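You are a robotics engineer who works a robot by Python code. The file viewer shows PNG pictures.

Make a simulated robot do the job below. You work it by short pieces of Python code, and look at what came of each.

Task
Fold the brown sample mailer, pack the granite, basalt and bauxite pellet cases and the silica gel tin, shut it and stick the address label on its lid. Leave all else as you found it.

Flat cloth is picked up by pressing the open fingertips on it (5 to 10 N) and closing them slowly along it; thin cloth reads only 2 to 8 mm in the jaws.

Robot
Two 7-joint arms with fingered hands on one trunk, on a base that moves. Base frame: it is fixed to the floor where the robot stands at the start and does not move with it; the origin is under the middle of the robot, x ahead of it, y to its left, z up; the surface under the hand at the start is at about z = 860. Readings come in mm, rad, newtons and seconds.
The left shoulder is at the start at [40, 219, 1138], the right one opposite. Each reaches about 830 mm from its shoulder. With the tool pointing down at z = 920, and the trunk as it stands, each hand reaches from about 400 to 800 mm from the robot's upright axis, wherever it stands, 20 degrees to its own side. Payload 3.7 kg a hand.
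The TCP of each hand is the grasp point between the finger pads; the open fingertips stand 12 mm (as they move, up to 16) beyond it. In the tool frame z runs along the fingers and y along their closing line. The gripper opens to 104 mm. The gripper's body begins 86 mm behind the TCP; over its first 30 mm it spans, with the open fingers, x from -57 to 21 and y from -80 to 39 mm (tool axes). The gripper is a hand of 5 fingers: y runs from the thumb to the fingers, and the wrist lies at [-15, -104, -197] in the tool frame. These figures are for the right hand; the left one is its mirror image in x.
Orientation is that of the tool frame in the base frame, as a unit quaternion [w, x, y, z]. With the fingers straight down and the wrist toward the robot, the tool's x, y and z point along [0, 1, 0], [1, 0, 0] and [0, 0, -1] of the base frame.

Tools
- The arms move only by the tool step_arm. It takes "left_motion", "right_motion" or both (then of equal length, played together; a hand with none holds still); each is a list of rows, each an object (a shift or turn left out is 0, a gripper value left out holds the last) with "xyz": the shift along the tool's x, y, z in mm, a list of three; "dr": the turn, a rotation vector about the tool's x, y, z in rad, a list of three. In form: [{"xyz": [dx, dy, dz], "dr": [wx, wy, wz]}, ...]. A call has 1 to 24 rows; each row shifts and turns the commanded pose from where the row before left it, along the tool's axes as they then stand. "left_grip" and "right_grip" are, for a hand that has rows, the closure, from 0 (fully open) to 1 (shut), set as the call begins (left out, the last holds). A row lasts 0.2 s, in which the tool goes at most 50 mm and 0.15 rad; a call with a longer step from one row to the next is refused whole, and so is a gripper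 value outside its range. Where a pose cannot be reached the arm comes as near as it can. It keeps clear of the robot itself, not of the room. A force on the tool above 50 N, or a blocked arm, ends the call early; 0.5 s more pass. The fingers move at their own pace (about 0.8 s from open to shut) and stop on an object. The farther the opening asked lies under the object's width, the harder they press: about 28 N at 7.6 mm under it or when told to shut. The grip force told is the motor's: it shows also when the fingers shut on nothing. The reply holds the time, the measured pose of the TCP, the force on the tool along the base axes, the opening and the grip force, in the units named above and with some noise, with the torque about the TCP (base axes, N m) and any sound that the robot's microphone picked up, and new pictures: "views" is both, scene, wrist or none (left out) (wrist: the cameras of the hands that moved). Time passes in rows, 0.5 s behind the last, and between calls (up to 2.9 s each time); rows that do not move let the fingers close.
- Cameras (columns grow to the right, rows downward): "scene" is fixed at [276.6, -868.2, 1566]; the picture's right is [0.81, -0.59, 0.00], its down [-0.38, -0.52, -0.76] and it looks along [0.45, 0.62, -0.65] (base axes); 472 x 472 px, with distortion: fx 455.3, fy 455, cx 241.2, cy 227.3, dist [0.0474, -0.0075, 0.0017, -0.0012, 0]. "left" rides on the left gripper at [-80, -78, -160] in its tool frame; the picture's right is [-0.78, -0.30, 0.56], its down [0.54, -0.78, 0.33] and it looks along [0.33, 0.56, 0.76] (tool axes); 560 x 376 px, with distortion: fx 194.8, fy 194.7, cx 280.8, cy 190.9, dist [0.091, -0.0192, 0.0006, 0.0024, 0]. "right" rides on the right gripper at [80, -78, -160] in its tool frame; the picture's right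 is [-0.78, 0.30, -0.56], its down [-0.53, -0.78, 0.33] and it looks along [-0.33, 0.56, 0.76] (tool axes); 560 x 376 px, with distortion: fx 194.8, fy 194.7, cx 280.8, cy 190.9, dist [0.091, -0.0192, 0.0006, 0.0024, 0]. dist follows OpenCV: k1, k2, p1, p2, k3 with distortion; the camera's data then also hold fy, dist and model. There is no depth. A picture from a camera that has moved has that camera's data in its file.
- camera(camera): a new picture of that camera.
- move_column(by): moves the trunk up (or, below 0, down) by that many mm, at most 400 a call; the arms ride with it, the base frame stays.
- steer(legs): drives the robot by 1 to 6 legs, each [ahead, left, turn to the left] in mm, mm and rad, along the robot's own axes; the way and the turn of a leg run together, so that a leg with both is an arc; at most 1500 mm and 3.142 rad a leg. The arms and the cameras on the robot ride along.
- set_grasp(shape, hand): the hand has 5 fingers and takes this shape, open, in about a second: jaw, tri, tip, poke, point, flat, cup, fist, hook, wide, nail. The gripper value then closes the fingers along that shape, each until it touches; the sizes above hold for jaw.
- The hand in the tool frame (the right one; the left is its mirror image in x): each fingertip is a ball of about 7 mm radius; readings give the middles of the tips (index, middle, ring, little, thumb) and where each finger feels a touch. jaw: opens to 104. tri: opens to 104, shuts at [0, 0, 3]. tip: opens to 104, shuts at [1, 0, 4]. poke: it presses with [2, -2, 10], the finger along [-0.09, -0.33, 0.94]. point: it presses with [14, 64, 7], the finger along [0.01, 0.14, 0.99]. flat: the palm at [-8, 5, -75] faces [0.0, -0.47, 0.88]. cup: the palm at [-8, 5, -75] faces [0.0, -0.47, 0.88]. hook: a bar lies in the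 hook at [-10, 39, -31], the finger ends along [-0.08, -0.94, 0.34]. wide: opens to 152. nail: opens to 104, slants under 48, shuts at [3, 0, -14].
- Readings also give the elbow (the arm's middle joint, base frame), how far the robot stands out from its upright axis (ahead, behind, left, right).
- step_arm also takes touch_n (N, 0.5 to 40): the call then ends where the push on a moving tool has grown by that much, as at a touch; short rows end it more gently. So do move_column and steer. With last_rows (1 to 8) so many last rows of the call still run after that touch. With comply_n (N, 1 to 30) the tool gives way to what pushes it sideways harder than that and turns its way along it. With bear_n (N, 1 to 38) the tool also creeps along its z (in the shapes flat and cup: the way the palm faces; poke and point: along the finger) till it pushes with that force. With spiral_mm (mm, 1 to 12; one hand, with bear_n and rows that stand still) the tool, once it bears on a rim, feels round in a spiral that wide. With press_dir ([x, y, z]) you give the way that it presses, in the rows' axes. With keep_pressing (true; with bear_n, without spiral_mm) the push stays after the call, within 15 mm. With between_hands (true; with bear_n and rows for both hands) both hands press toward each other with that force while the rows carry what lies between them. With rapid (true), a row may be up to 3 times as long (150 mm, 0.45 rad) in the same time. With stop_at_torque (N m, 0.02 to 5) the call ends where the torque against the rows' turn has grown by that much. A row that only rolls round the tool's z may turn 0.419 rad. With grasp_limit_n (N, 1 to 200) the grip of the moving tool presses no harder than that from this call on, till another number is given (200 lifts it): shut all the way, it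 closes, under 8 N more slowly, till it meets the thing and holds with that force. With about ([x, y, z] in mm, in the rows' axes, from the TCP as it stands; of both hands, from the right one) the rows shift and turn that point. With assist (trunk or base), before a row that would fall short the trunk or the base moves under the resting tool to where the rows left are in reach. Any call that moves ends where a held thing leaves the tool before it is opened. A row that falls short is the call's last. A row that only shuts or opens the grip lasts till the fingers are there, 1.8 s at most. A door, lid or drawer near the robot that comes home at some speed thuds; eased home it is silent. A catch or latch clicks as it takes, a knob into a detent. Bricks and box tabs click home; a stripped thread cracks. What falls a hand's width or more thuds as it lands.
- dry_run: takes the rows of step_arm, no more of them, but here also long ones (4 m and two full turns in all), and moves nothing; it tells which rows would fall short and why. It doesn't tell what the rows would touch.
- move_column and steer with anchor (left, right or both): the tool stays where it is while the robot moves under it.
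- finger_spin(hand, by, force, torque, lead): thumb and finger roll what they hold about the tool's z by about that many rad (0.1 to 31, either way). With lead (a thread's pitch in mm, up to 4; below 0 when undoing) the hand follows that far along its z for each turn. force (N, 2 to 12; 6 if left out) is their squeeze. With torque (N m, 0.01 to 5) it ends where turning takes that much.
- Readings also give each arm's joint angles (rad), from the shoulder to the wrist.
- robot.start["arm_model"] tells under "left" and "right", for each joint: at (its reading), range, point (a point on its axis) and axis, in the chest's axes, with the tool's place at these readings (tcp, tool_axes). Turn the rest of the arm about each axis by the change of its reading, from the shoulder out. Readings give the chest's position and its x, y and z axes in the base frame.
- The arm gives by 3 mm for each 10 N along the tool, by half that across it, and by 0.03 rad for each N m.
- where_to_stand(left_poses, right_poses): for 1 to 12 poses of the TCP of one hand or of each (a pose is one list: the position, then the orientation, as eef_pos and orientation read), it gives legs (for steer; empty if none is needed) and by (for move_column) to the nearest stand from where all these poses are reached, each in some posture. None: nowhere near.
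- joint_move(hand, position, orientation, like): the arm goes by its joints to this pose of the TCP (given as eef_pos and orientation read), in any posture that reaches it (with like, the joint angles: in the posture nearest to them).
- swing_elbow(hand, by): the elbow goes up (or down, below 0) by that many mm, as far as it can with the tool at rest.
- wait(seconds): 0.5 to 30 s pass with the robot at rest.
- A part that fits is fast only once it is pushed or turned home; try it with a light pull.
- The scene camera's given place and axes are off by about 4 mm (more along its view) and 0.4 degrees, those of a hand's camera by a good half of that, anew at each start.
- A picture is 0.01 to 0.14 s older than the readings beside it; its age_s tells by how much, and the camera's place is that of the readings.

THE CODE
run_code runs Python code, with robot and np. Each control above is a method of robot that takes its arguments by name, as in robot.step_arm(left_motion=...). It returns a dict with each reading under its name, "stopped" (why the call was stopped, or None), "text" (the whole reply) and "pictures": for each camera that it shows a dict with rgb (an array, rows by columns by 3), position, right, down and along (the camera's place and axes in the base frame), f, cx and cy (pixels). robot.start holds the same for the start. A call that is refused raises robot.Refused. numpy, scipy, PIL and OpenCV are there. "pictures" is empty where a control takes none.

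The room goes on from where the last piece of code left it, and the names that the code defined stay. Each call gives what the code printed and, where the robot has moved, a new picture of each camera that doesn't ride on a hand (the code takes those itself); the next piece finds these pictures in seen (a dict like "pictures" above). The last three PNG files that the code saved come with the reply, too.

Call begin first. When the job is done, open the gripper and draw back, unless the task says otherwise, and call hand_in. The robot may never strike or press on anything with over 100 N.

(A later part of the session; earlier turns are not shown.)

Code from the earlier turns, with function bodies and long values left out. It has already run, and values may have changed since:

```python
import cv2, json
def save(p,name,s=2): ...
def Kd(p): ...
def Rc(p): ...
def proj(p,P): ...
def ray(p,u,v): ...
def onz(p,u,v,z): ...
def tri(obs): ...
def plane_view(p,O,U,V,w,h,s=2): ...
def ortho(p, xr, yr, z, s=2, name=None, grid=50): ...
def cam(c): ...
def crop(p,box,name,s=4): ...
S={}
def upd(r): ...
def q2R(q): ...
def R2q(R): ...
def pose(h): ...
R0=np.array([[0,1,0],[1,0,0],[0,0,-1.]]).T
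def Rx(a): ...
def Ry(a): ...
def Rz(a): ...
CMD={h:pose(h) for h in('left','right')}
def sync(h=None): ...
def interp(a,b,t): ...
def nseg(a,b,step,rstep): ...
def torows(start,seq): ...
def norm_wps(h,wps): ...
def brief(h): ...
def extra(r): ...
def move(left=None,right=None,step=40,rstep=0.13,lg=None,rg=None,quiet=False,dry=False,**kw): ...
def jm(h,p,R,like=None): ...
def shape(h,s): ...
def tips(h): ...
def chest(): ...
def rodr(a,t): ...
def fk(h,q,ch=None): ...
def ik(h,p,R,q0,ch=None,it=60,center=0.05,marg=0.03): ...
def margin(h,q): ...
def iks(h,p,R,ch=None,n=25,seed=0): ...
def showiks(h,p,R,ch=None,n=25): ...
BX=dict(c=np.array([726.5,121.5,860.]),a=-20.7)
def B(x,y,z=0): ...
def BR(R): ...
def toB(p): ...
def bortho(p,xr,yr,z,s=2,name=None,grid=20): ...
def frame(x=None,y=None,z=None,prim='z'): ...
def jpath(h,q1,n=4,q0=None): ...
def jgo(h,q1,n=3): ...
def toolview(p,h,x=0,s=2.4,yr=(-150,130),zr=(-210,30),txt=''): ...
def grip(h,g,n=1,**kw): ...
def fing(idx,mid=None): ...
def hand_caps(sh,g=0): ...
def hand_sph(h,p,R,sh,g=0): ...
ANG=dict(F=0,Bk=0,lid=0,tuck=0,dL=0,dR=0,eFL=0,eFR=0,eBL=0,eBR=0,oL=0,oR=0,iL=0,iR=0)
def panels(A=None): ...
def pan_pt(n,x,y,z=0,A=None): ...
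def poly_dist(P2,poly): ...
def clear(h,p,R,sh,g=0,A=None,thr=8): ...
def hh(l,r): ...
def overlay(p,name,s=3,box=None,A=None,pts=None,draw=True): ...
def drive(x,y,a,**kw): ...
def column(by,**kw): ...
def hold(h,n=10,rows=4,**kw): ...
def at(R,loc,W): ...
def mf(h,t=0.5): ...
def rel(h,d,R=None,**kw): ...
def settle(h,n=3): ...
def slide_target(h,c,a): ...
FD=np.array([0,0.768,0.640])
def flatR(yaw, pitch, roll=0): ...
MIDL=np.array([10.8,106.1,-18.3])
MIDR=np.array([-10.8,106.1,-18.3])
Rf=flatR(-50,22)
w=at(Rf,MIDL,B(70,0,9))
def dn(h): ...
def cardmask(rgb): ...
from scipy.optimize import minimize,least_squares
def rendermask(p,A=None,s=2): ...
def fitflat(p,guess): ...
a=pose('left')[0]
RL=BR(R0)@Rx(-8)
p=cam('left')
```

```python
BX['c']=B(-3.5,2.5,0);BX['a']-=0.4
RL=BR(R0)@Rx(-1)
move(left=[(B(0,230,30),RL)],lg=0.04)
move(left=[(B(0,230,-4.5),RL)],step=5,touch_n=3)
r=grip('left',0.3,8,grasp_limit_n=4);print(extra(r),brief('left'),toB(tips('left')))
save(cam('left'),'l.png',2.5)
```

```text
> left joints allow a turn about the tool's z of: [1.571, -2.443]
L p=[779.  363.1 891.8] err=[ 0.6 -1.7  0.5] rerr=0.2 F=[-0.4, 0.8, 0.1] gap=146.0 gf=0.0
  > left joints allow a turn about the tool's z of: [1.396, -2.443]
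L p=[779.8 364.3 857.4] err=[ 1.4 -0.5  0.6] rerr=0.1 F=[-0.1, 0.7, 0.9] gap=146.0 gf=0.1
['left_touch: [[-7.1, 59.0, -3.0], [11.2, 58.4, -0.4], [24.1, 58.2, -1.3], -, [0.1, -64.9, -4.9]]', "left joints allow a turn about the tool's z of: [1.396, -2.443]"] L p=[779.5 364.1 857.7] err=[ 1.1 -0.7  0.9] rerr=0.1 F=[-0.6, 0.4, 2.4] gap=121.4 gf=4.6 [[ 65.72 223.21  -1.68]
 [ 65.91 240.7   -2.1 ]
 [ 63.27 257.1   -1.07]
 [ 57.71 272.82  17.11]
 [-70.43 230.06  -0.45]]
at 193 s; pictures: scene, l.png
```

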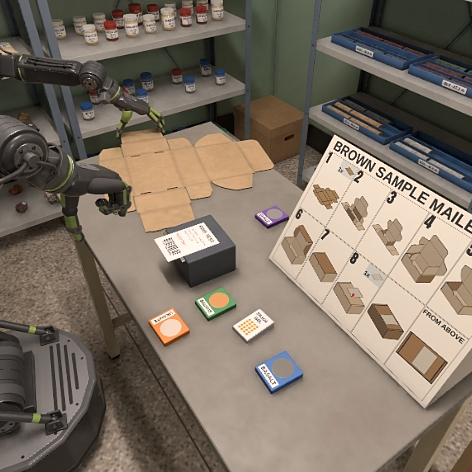

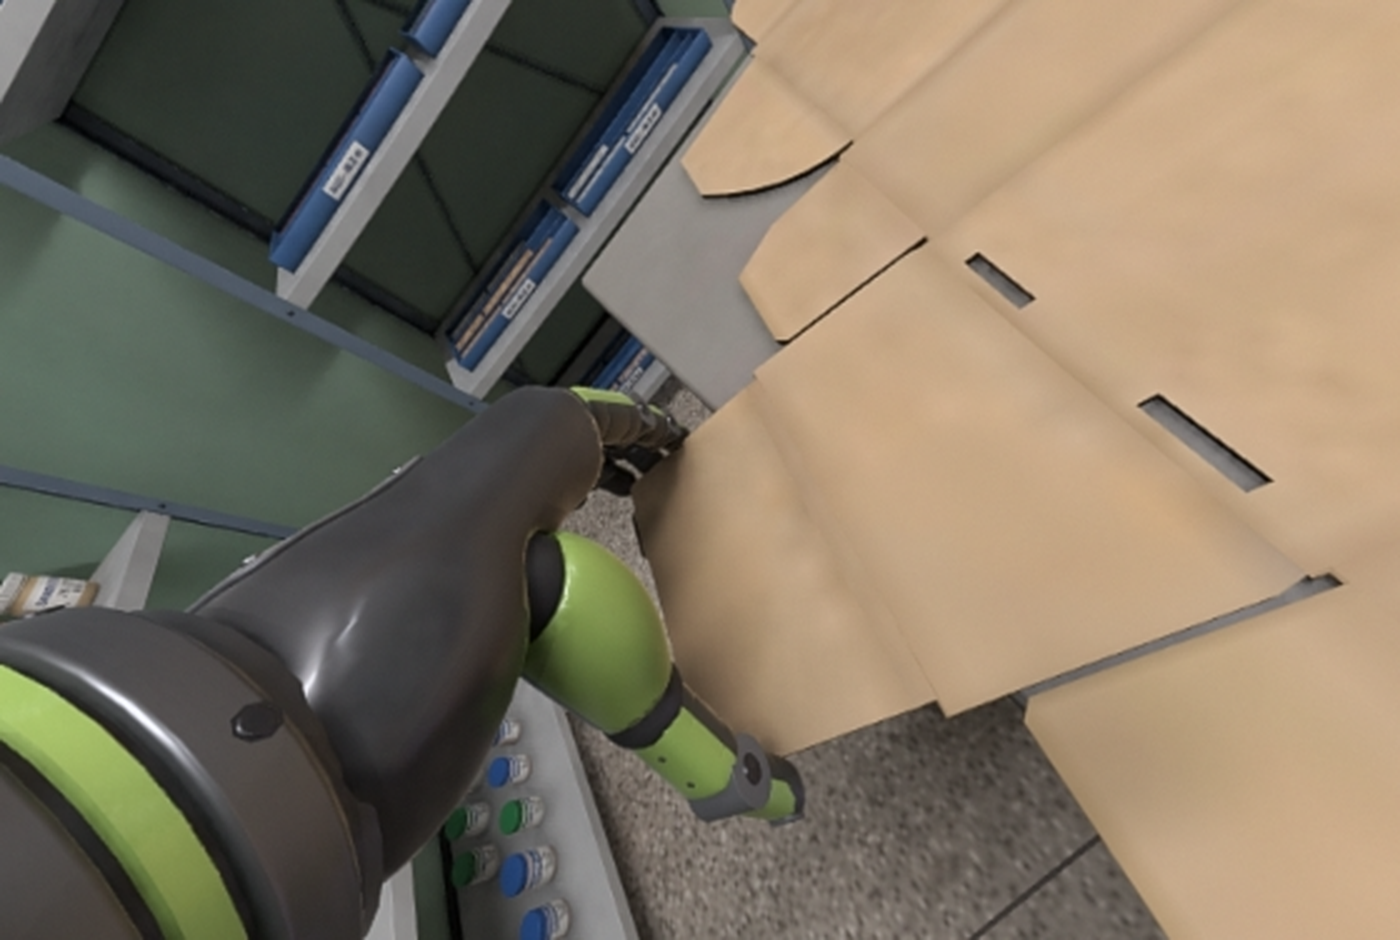

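```python
def carry(h,c,a,**kw):
    w=slide_target(h,c,a);r=move(**{h:[w]},**kw);BX['c'][:2]=c;BX['a']=a;return r
carry('left',[630,190],-9,step=8,rstep=0.03)
p=cam('scene');fitflat(p,[*BX['c'][:2],BX['a']]);overlay(p,'s.png',5,(20,90,300,270));
```

```text
> left_touch: [[-7.0, 58.7, -1.3], [10.9, 57.9, 0.3], [25.0, 57.0, -0.5], -, [0.2, -65.4, -4.1]] | left joints allow a turn about the tool's z of: [3.491, -2.269]
L p=[668.  416.9 856.8] err=[ 2.  -0.3  0. ] rerr=0.3 F=[0.3, 0.1, -0.9] gap=121.6 gf=3.9
{'c': array([630.59, 186.56, 861.3 ]), 'a': np.float64(-8.108942036097027)}
at 196 s; pictures: scene, s.png
```

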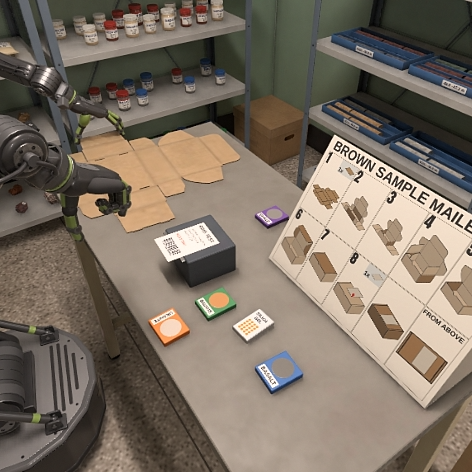

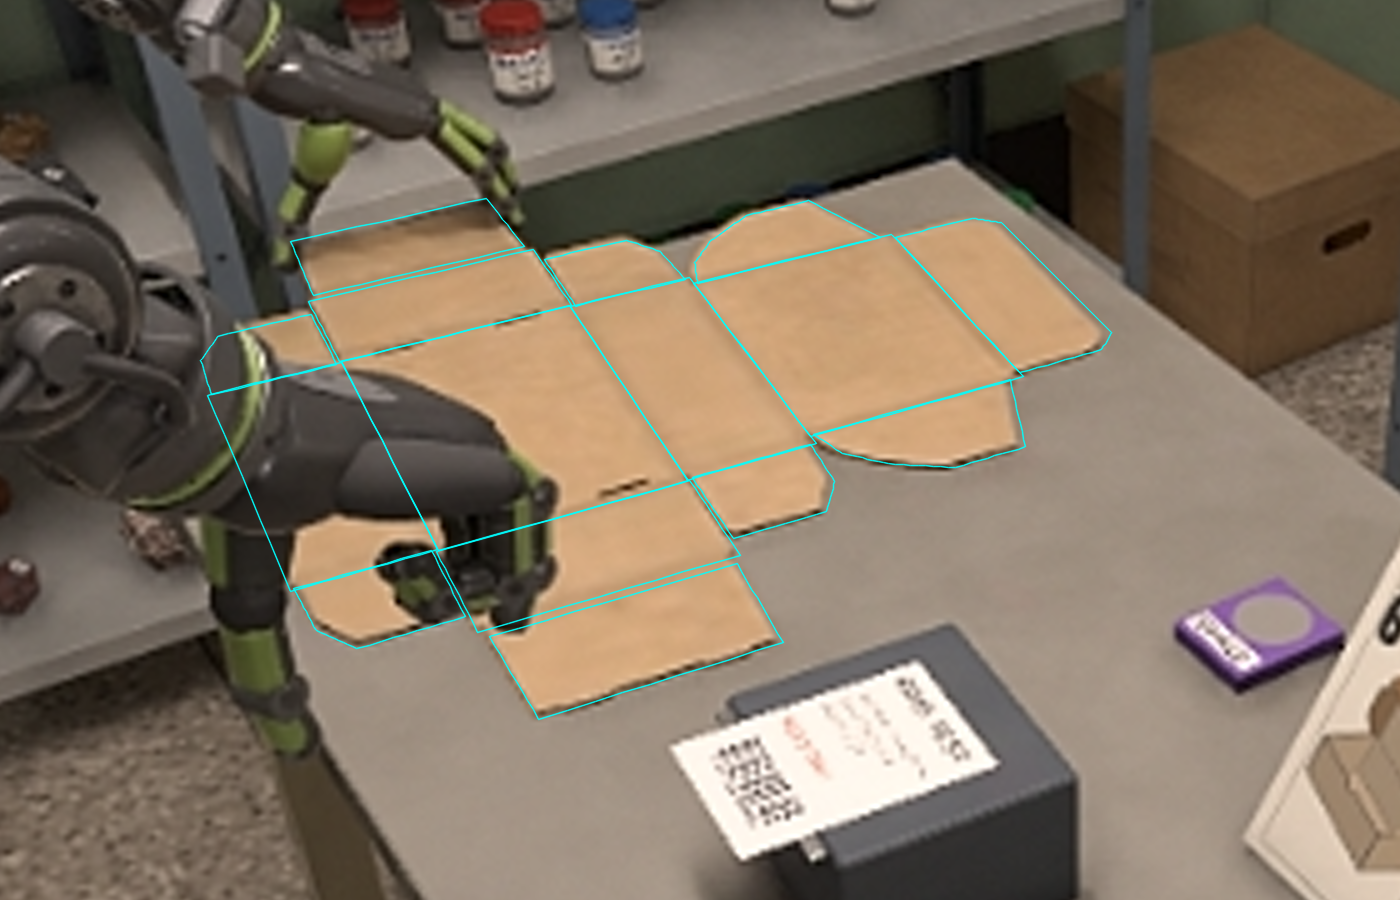

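```python
r=move(left=[slide_target('left',[538,244],0)],dry=True)
if 'every row is in reach' in r['text']:
    carry('left',[538,244],0,step=8,rstep=0.03)
    r=grip('left',0.02,5,grasp_limit_n=200);print(extra(r),brief('left'))
    move(left=[(CMD['left'][0]+[0,0,30],None)],step=10)
    move(left=[(CMD['left'][0]+[30,-60,140],None)])
    p=cam('left');bortho(p,(-180,200),(-280,280),2,2.4,'o1.png');
```

```text
every row is in reach
left fingertips at the last pose, as now bent (base frame): [[606.0, 470.0, 857.0], [606.0, 487.0, 855.0], [604.0, 504.0, 857.0], [599.0, 519.0, 875.0], [470.0, 478.0, 860.0]]
  > left_touch: [[-7.2, 59.7, -0.9], [11.4, 58.0, 1.4], -, -, [-1.4, -64.5, -2.2]] | left joints allow a turn about the tool's z of: [5.585, -1.92]
L p=[541.5 477.6 854.5] err=[ 1.   0.3 -2.3] rerr=0.4 F=[-0.5, 0.5, 1.0] gap=117.2 gf=4.4
["left joints allow a turn about the tool's z of: [5.585, -1.92]"] L p=[541.7 477.6 854.4] err=[ 1.2  0.3 -2.4] rerr=0.4 F=[-1.3, 1.0, -0.6] gap=150.1 gf=0.1
  > left joints allow a turn about the tool's z of: [5.76, -1.745]
L p=[543.8 477.7 884.1] err=[ 3.3  0.4 -2.7] rerr=0.4 F=[0.4, 0.5, 0.5] gap=150.1 gf=0.0
  > left joints allow a turn about the tool's z of: [4.014, -0.524]
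L p=[ 572.7  417.4 1026.4] err=[ 2.2  0.1 -0.4] rerr=0.3 F=[-0.4, 0.4, 0.4] gap=150.1 gf=0.1
at 205 s; pictures: scene, o1.png
```

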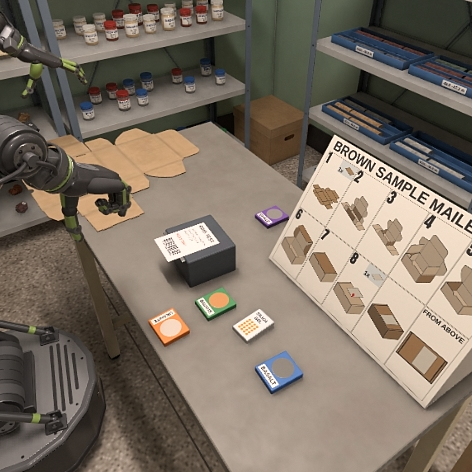

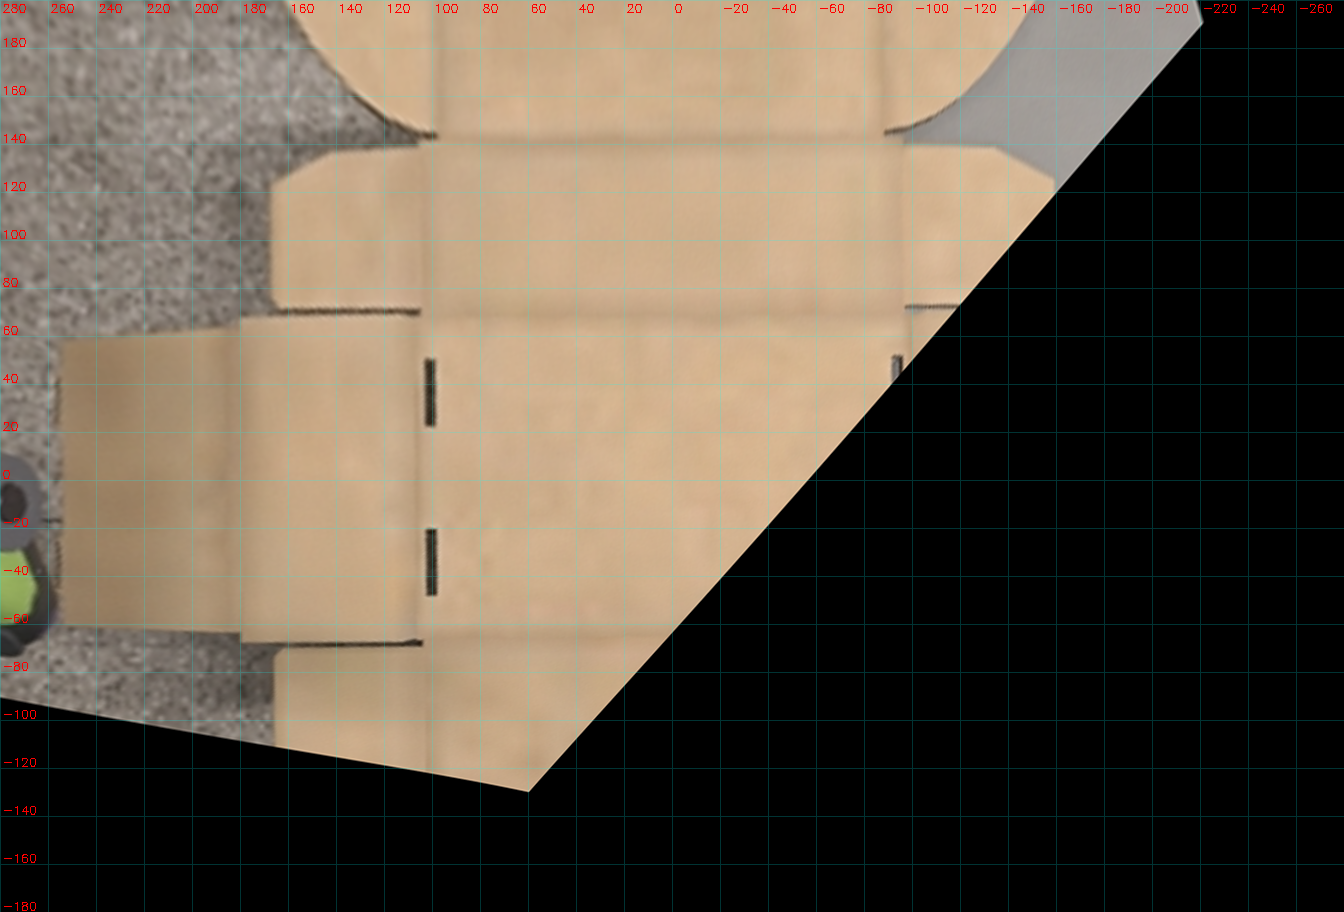

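```python
BX['c']=B(2,3,0);BX['a']=0.3
shape('left','jaw');grip('left',0.3)
move(right=[([450,-200,1100],Rz(20)@R0)],quiet=True)
drive(-20,250,0)
settle('left');settle('right')
print(S['left_joint angles'],S['right_joint angles'])
RL=BR(Rz(-75)@R0)@Rx(-0.8)
move(left=[(B(25,10,100),RL),(B(25,10,30),RL)],lg=0.3)
move(left=[(B(25,10,5),RL)],step=3,touch_n=3)
hold('left',14)
print(toB(tips('left')),S['left_joint angles'])
shape('right','flat');grip('right',0)
Rf=BR(flatR(25,12))
def wallpt(th,s,off=8.3,hx=-67,sg=-1):
    t=np.radians(th);return np.array([hx+sg*(s*np.cos(t)+off*np.sin(t)),1+s*np.sin(t)-off*np.cos(t)])
for th in(-15,0,45,90,135):
    x,z=wallpt(th,52);w=at(Rf,MIDR,B(x,-10,z));print(th,clear('right',*w,'flat',A={'F':max(th,0)}),hh((*CMD['left'],'jaw',0.3),(*w,'flat',0)))
showiks('right',*at(Rf,MIDR,B(-160,-10,-20)),n=12);print(S['right_joint angles'])
move(right=[at(Rf,MIDR,B(-180,-30,80)),at(Rf,MIDR,B(-165,-10,-22)),at(Rf,MIDR,B(-115,-10,-22)),at(Rf,MIDR,B(-75,-10,52)),at(Rf,MIDR,B(-36,-10,44))],dry=True)
```

```text
[] [[-6.0, 59.5, 2.4], [10.3, 60.3, 2.2], [28.6, 64.2, -2.3], [42.9, 60.4, -21.0], [-1.0, -60.0, 2.3]]
[] None [-25.3, 253.7, -0.001] [-26.1, 251.3, 1206.1]
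[0.394, 1.777, -0.417, 2.478, 1.045, -1.126, 1.243] [1.679, 1.463, -1.344, 2.173, 1.688, -1.199, 0.145]
  > left joints allow a turn about the tool's z of: [0.524, -2.618]
L p=[565.7 259.6 891.3] err=[0.8 2.5 0. ] rerr=0.2 F=[0.9, -0.4, -0.9] gap=72.4 gf=0.0
  > left_touch: [-, -, -, -, [-4.6, -50.1, 10.9]] | left joints allow a turn about the tool's z of: [0.349, -2.443] | stopped in row 9 (left hand): the force on the tool changed by as much as was asked; the commanded pose now lies on the row's line, as far along as the tool got
  STOP: stopped in row 9 (left hand): the force on the tool changed by as much as was asked; the commanded pose now lies on the row's line, as far along as the tool got
L p=[566.  257.9 874.9] err=[0. 0. 0.] rerr=0.0 F=[-0.1, -0.2, 1.4] gap=72.3 gf=0.0
['left_touch: [-, [7.8, 41.6, 12.9], -, -, [-4.2, -51.4, 10.9]]', "left joints allow a turn about the tool's z of: [0.349, -2.443]"] L p=[565.5 257.2 873.4] err=[0. 0. 0.] rerr=0.0 F=[-2.7, 1.8, 14.5] gap=73.7 gf=0.0 [-0.77, 0.53, 10.86]
[[ 30.57 -32.52   8.33]
 [ 47.   -28.15   8.8 ]
 [ 63.86 -25.49  12.6 ]
 [ 79.01 -23.58  27.  ]
 [ 13.72  53.87   9.41]] [1.042, 0.166, -0.894, 0.935, 1.279, -1.183, -0.827]
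['left_touch: [-, [8.4, 44.0, 12.2], -, -, [-3.8, -51.0, 10.8]]'] [[12.0, 95.1, -23.3], [-11.3, 100.4, -13.7], [-32.5, 94.5, -19.7], [-54.7, 65.6, -27.4], [46.9, 53.1, -45.6]]
-15 {'F': ('ring1', 2.7)} (132, 'th2', 'mid2')
0 {'F': ('ring1', -9.0)} (134, 'th2', 'mid2')
45 {'F': ('ring2', -0.9)} (120, 'th0', 'mid2')
90 {'F': ('ring2', -0.2)} (85, 'idx0', 'ring2')
135 {'F': ('mid2', -0.0)} (47, 'idx0', 'ring2')
[ 0.58  0.72 -1.79  2.09 -0.76 -1.12  1.66] m0.43 elbow [ 145. -161.  994.] wrist [138. 117. 901.]
[-0.    0.66 -1.11  2.09 -0.75 -0.78  1.23] m0.43 elbow [  20. -148.  946.] wrist [138. 117. 901.]
[-0.51  0.16 -0.42  2.09 -0.07 -0.43 -0.01] m0.42 elbow [-126.   -9.  924.] wrist [138. 117. 902.]
[-0.63 -0.29 -0.11  2.09  0.6  -0.58 -1.04] m0.11 elbow [-151.  127.  951.] wrist [138. 117. 901.]
[-0.64 -0.37 -0.07  2.09 -2.49  0.62  1.99] m0.04 elbow [-148.  147.  958.] wrist [138. 117. 901.]
[1.676, 1.463, -1.346, 2.175, 1.684, -1.196, 0.145]
right hand would fall short: row 1, 2, 3 (row 1: joint 4 at its end (1 is at the shoulder); short by 221.0 mm and 0.349 rad; another posture of the arm reaches the last pose; with assist the robot looks for a place from which the rows are in reach)
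right fingertips at the last pose, as now bent (base frame): [[484.0, 252.0, 906.0], [504.0, 236.0, 907.0], [505.0, 212.0, 907.0], [492.0, 182.0, 908.0], [430.0, 259.0, 908.0]]
at 222 s; pictures: scene
```

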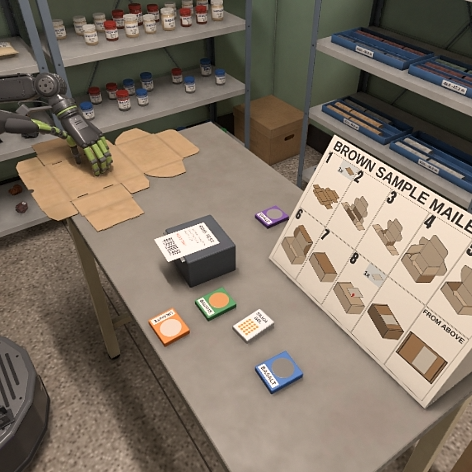

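```python
RINGR=np.array([-33.3,97.7,-24.2])
Rf=BR(flatR(50,8))
for th in(-15,0,20,45,90,135):
    x,z=wallpt(th,52);w=at(Rf,RINGR,B(x,-20,z));print(th,clear('right',*w,'flat',A={'F':max(th,0)}),hh((*CMD['left'],'jaw',0.3),(*w,'flat',0)))
pre=[at(Rf,RINGR,B(-150,-250,120)),at(Rf,RINGR,B(-190,-120,30)),at(Rf,RINGR,B(-170,-40,-20)),at(Rf,RINGR,B(-116,-20,-20))]
r=move(right=pre+[at(Rf,RINGR,B(-75,-20,52)),at(Rf,RINGR,B(-36,-20,44))],dry=True)
```

```text
-15 {'F': ('ring0', 4.0)} (135, 'idx1', 'ring2')
0 {'F': ('ring1', -7.4)} (136, 'idx1', 'ring2')
20 {'F': ('ring1', -0.3)} (133, 'idx1', 'ring2')
45 {'F': ('ring2', 0.3)} (121, 'idx0', 'ring2')
90 {'F': ('lit2', -0.1)} (85, 'idx0', 'ring2')
135 {'F': ('lit2', -2.9)} (47, 'idx0', 'ring2')
every row is in reach
right fingertips at the last pose, as now bent (base frame): [[469.0, 255.0, 905.0], [494.0, 248.0, 906.0], [504.0, 227.0, 906.0], [505.0, 194.0, 904.0], [417.0, 238.0, 903.0]]
at 222 s; pictures: scene
```

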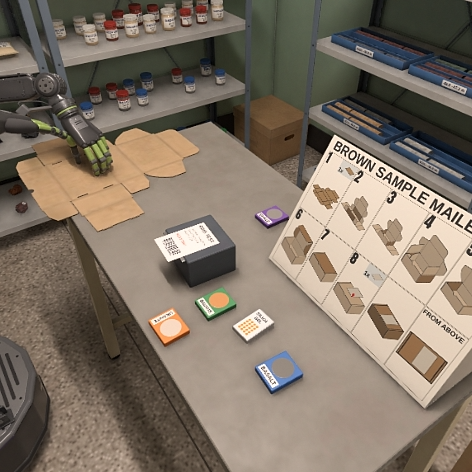

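```python
move(right=pre[:3],step=35)
move(right=pre[3:],step=10,touch_n=3)
def arcF(th):
    x,z=wallpt(th,52);return at(Rf,RINGR,B(x,-20,z))
print(mf('right',1))
for a,b in((-10,10),(10,25),(25,40),(40,60)):
    move(right=[arcF(t) for t in np.linspace(a,b,4)],step=6,quiet=True);print(b,mf('right',1),S['left_mean force'])
overlay(cam('left'),'l.png',2.5,A={'F':60});overlay(cam('scene'),'s.png',5,(0,90,240,270),A={'F':60});
```

```text
> left_touch: [[-9.1, 44.5, 12.5], [5.8, 43.1, 12.5], -, -, [-4.3, -47.4, 11.4]] | right joints allow a turn about the tool's z of: [0.524, -4.712]
R p=[298.8 175.  768.5] err=[-0.9  1.7 -0.7] rerr=0.1 F=[-0.4, 0.0, -0.1] gap=96.0 gf=0.0
  > left_touch: [[-10.2, 45.4, 11.9], [6.2, 42.9, 11.9], -, -, [-3.6, -47.4, 11.1]] | right joints allow a turn about the tool's z of: [0.524, -4.887]
R p=[353.9 193.8 770.2] err=[0.3 0.2 1. ] rerr=0.3 F=[-0.7, -0.6, 0.3] gap=96.0 gf=0.1
(array([ 0.22, -0.2 , -0.06]), None)
10 (array([ 0.08,  0.38, -2.14]), [None, [-13.2, 98.9, -36.8], None, [-54.3, 58.4, -62.8], None]) [0.09, -0.85, 14.29]
25 (array([-0.65, -0.5 , -4.15]), [None, [-13.8, 99.8, -36.9], None, [-55.3, 69.5, -52.0], None]) [0.57, -0.49, 14.31]
40 (array([-2.05, -0.82, -4.78]), [None, None, [-36.7, 102.6, -31.9], [-60.8, 79.9, -46.4], None]) [1.47, -1.3, 15.62]
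60 (array([-3.21, -0.59, -4.43]), [None, None, [-38.3, 106.0, -24.5], [-59.8, 84.5, -40.5], None]) [1.54, -1.68, 14.7]
at 241 s; pictures: scene, l.png, s.png
```

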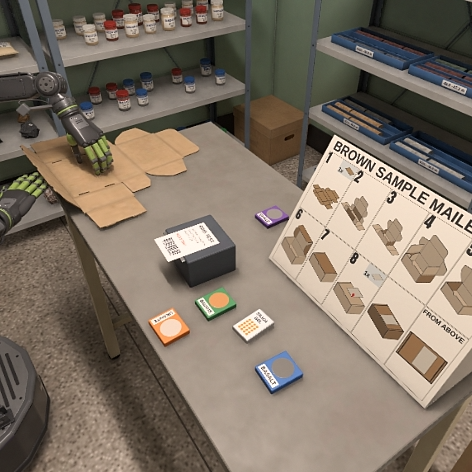

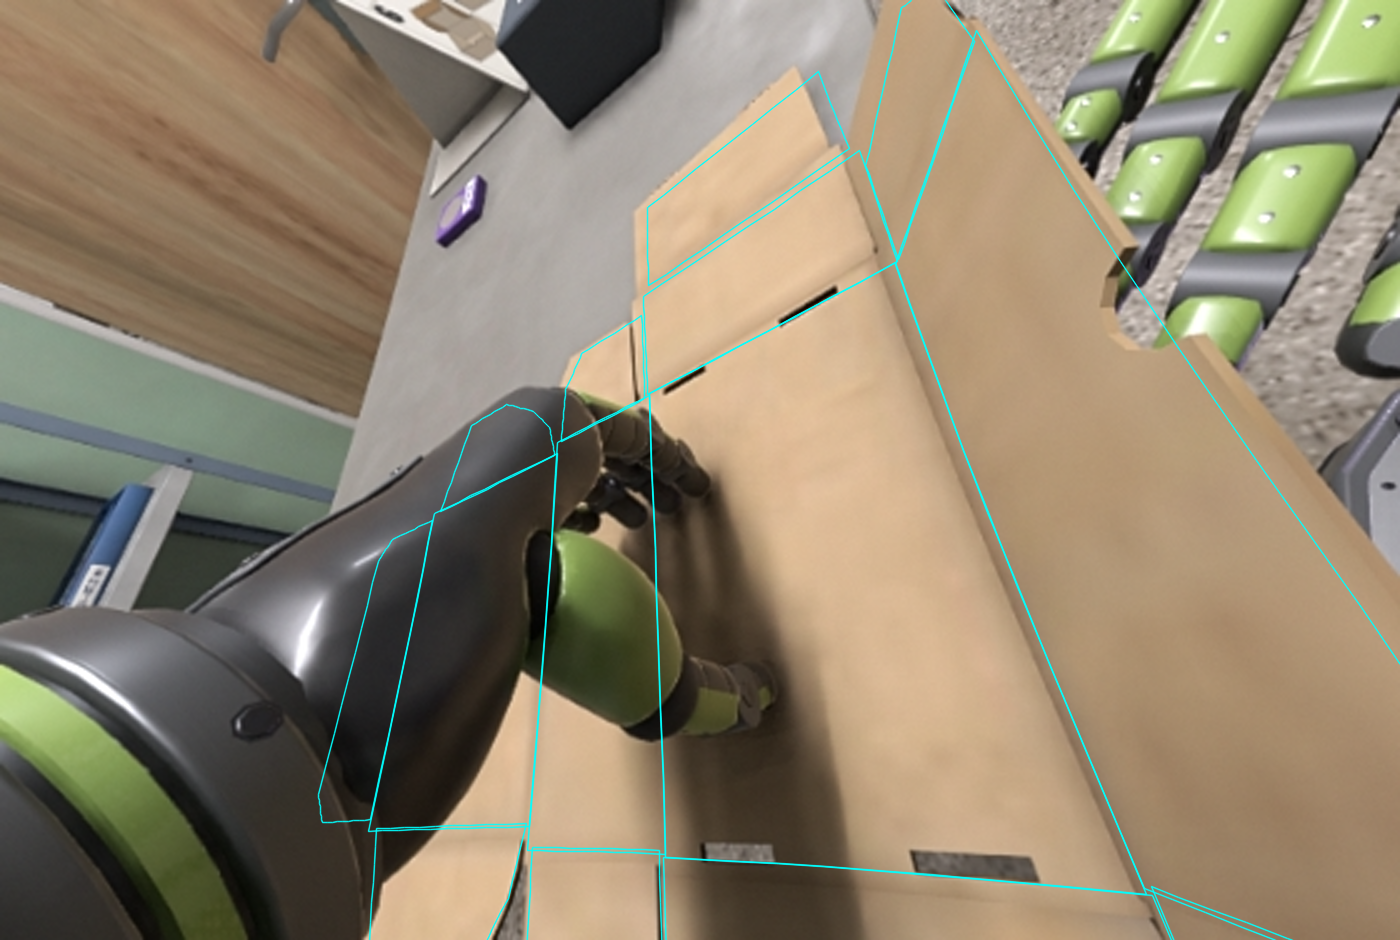

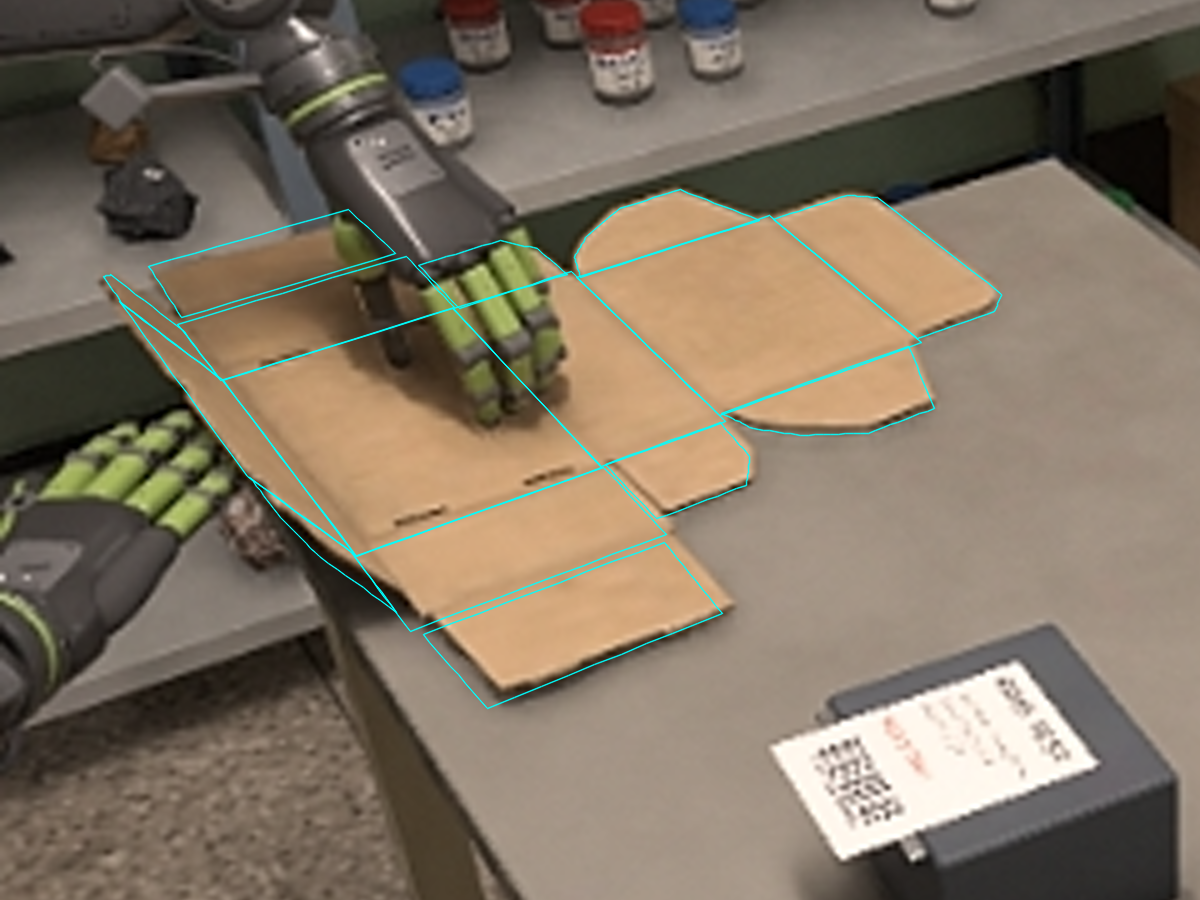

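```python
for a,b in((60,50),(50,40),(40,30),(30,20),(20,10),(10,0)):
    move(right=[arcF(b)],step=6,quiet=True);f=mf('right',1);print(b,f)
    if f[1] is None:break
overlay(cam('left'),'l.png',2.5,A={'F':b+5});overlay(cam('scene'),'s.png',5,(0,90,240,270),A={'F':b+5});
```

```text
50 (array([-2.32, -0.4 , -2.15]), [None, None, None, [-60.6, 86.7, -44.4], None])
40 (array([-0.39,  0.18, -0.67]), [None, None, [-37.2, 100.4, -27.2], None, None])
30 (array([ 0.11, -0.21,  0.  ]), None)
at 247 s; pictures: scene, l.png, s.png
```

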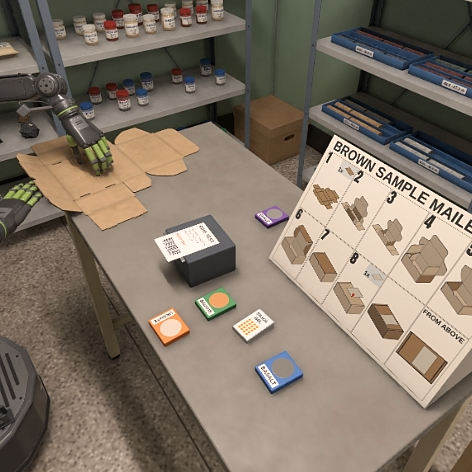

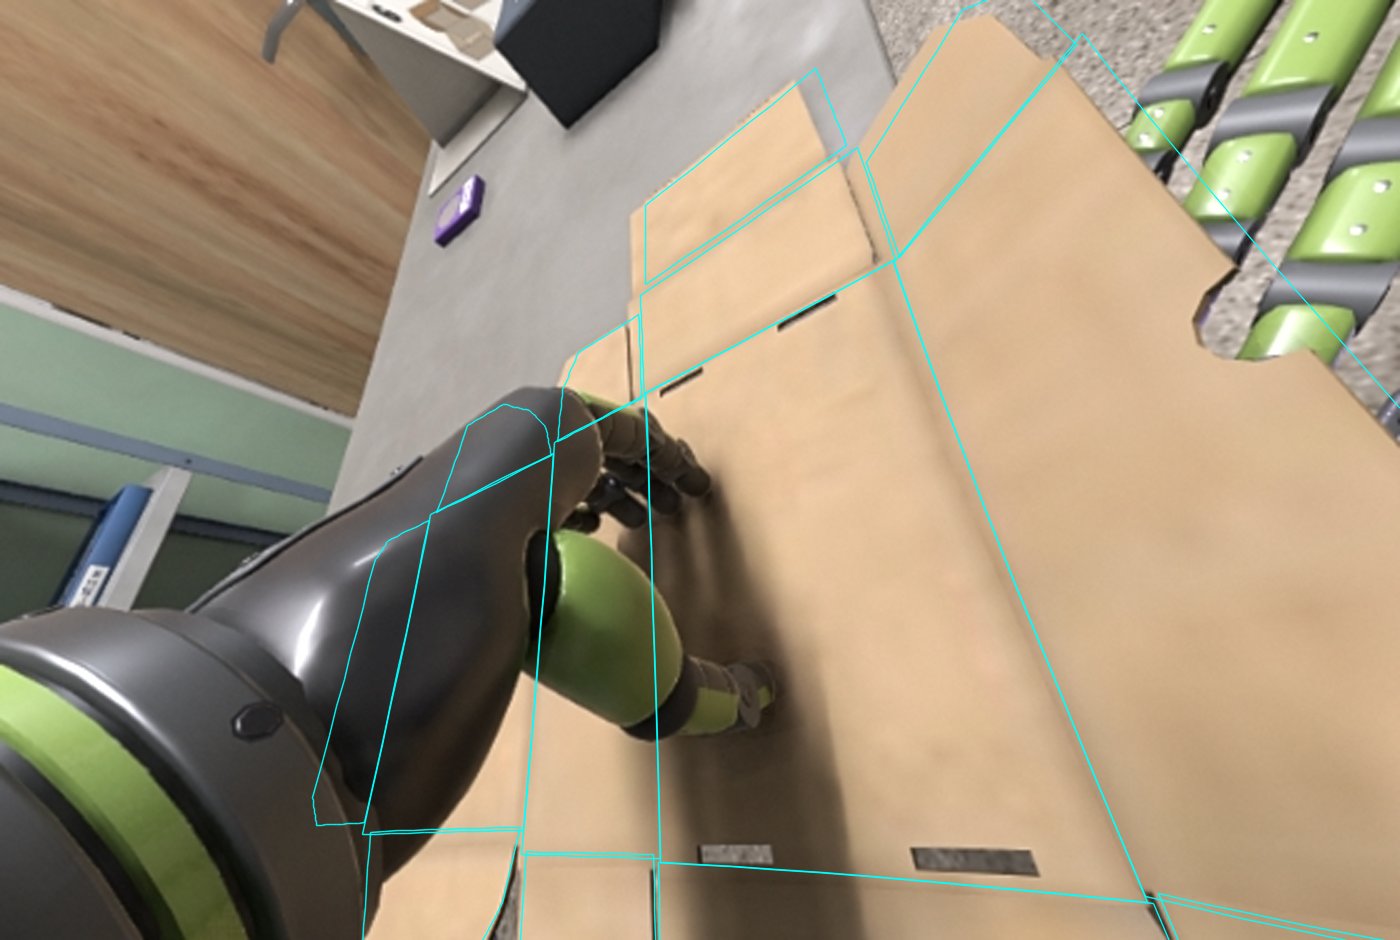

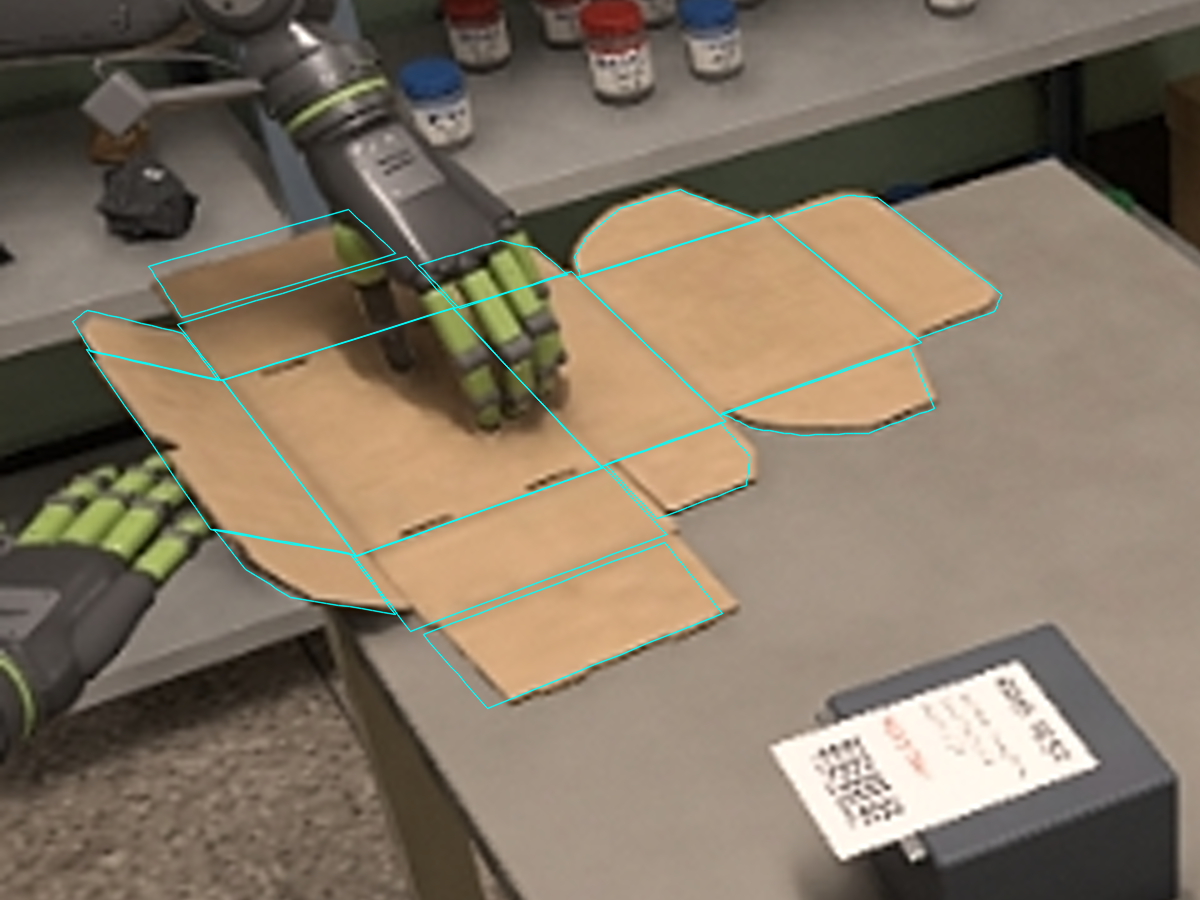

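```python
BX['c'][2]=861.8
SLOTS=[[(x0,s*94.3),(x1,s*94.3),(x1,s*99),(x0,s*99)] for s in(1,-1) for x0,x1 in((21.5,49.5),(-49.5,-21.5))]
def edgepts(A=None,ds=7):
    PN=panels(A);Q=Rz(BX['a']);out=[];own=[];tang=[]
    items=[(n,T,poly) for n,(T,poly) in PN.items()]+[('base',PN['base'][0],np.array(s,float)) for s in SLOTS]
    for n,T,poly in items:
        for a,b in zip(poly,np.roll(poly,-1,0)):
            L=np.linalg.norm(b-a);k=int(L/ds)
            if k<1:continue
            t=(np.arange(k)+.5)/k;pp=a+t[:,None]*(b-a);W=T[0]+np.c_[pp,np.full(k,0.8)]@T[1].T
            out.append(BX['c']+W@Q.T);own+=[n]*k;tang.append(np.tile(Q@T[1]@np.r_[(b-a)/L,0],(k,1)))
    return np.vstack(out),np.array(own),np.vstack(tang)
def visible(p,P,own,A=None):
    o=toB(p['position']);Pb=toB(P);vis=np.ones(len(P),bool)
    for n,(T,poly) in panels(A).items():
        lo=(o-T[0])@T[1];lp=(Pb-T[0])@T[1];den=lo[2]-lp[:,2];den[np.abs(den)<1e-6]=1e-6;t=lo[2]/den
        X=lo+(lp-lo)*t[:,None];hit=(t>0)&(t<1)&(np.linalg.norm(X-lp,axis=1)>5)&(poly_dist(X[:,:2],poly)==0)&(own!=n);vis&=~hit
    return vis
from scipy.ndimage import map_coordinates
def prep(p):
    if '_g' in p:return p
    f=cv2.GaussianBlur(p['rgb'].astype(np.float32),(0,0),0.7);L=np.log(f.mean(2)+15);C=(f[...,0]-f[...,2])/(f.sum(2)+30)*6
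    p['_g']=[(cv2.Sobel(c,cv2.CV_32F,1,0)/8,cv2.Sobel(c,cv2.CV_32F,0,1)/8) for c in(L,C)]
    return p
def handmask(p):
    H,W=p['rgb'].shape[:2];m=np.zeros((H,W),np.uint8)
    for h,(pp,R,sh,g) in p.get('hands',{}).items():
        P,r,nm=hand_sph(h,pp,R,sh,g);d=np.linalg.norm(P-p['position'],axis=1);uv=proj(p,P)
        for u,rr,dd,n in zip(uv,r,d,nm):
            if u[0]>-5000 and dd>rr+8 and not(n=='cam' and dd<70):cv2.circle(m,(int(u[0]),int(u[1])),int(p['f']*(rr+3)/dd*1.15+2),1,-1)
    hs=cv2.cvtColor(p['rgb'],cv2.COLOR_RGB2HSV);g=((hs[...,0]>30)&(hs[...,0]<50)&(hs[...,1]>90)).astype(np.uint8)
    dark=cv2.morphologyEx(((hs[...,2]<85)&(hs[...,1]<70)).astype(np.uint8),cv2.MORPH_OPEN,np.ones((5,5),np.uint8))
    return (m|cv2.dilate(g|dark,np.ones((5,5),np.uint8)))>0
def cam(c):
    p=robot.camera(camera=c)['pictures'][c];p['hands']={}
    for h in('left','right'):
        sh=S[h+'_shape'];sh={'tri':'jaw','wide':'jaw','cup':'flat','hook':'jaw'}.get(sh,sh);p['hands'][h]=(*pose(h),sh,round(float(np.clip(1-S[h+'_finger_gap']/104,0,1)),1) if sh in('jaw','tip','nail') else 0)
    return p
def fit(pics,free,rng=(7,5,3,2.5,2),pos=True,verbose=True):
    names=(['x','y','a'] if pos else [])+list(free)
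    def get():return np.array([{'x':BX['c'][0],'y':BX['c'][1],'a':BX['a']}[n] if n in'xya' else ANG[n] for n in names],float)
    def put(v):
        for n,x in zip(names,v):
            if n=='x':BX['c'][0]=x
            elif n=='y':BX['c'][1]=x
            elif n=='a':BX['a']=float(x)
            else:ANG[n]=float(x)
    HM=[handmask(prep(p)) for p in pics];vs=get()
    for rg in rng:
        P,own,Tg=edgepts();obs=[]
        for p,hm in zip(pics,HM):
            H,W=hm.shape;uv=proj(p,P);ok=(uv[:,0]>3)&(uv[:,0]<W-4)&(uv[:,1]>3)&(uv[:,1]<H-4)&visible(p,P,own)
            ii=np.where(ok)[0];ii=ii[~hm[uv[ii,1].astype(int),uv[ii,0].astype(int)]]
            t=proj(p,P[ii]+Tg[ii])-uv[ii];t/=np.linalg.norm(t,axis=1)[:,None]+1e-9;nn=np.c_[-t[:,1],t[:,0]]
            o=np.arange(-rg,rg+.01,0.25);X=uv[ii,None]+o[None,:,None]*nn[:,None];sc=0
            for gx,gy in p['_g']:
                a=map_coordinates(gx,[X[...,1],X[...,0]],order=1);b=map_coordinates(gy,[X[...,1],X[...,0]],order=1)
                sc=sc+np.maximum(np.abs(a*nn[:,None,0]+b*nn[:,None,1])-np.abs(a*t[:,None,0]+b*t[:,None,1]),0)
            j=(sc*np.exp(-(o/rg)**2*0.7)).argmax(1);s=sc[np.arange(len(ii)),j];k=(s>0.02)&(j>0)&(j<len(o)-1)
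            obs.append((p,ii[k],X[np.arange(len(ii)),j][k],nn[k],np.sqrt(np.minimum(s[k]/0.08,1))))
        def res(v):
            put(v);P,_,_=edgepts();return np.r_[np.concatenate([((proj(p,P[ii])-X)*nn).sum(1).clip(-30,30)*w for p,ii,X,nn,w in obs]),(v-vs)*0.03]
        r=least_squares(res,get(),loss='soft_l1',f_scale=0.7,diff_step=None,x_scale=1.0,max_nfev=12);put(r.x)
    if verbose:
        sd=np.sqrt(np.diag(np.linalg.pinv(r.jac.T@r.jac)))
        print('fit',{n:f'{x:.1f}±{s:.1f}' for n,x,s in zip(names,r.x,sd)},'n',[len(o[1]) for o in obs],'mad %.2f'%np.median(np.abs(r.fun)))
ANG['F']=33;BX['c'][0]+=4;BX['a']+=1.3
pics=[cam(c) for c in('left','right','scene')]
fit(pics,['F','oL','iL','eFL','eFR'])
overlay(pics[0],'l.png',2.5);overlay(pics[1],'r.png',2.5);overlay(pics[2],'s.png',5,(0,90,240,270));
```

```text
fit {'x': '544.6±0.1', 'y': '247.8±0.1', 'a': '1.8±0.1', 'F': '29.3±0.3', 'oL': '-2.9±0.7', 'iL': '-2.0±1.7', 'eFL': '-1.0±0.7', 'eFR': '2.3±0.5'} n [309, 42, 586] mad 0.44
at 247 s; pictures: l.png, r.png, s.png
```

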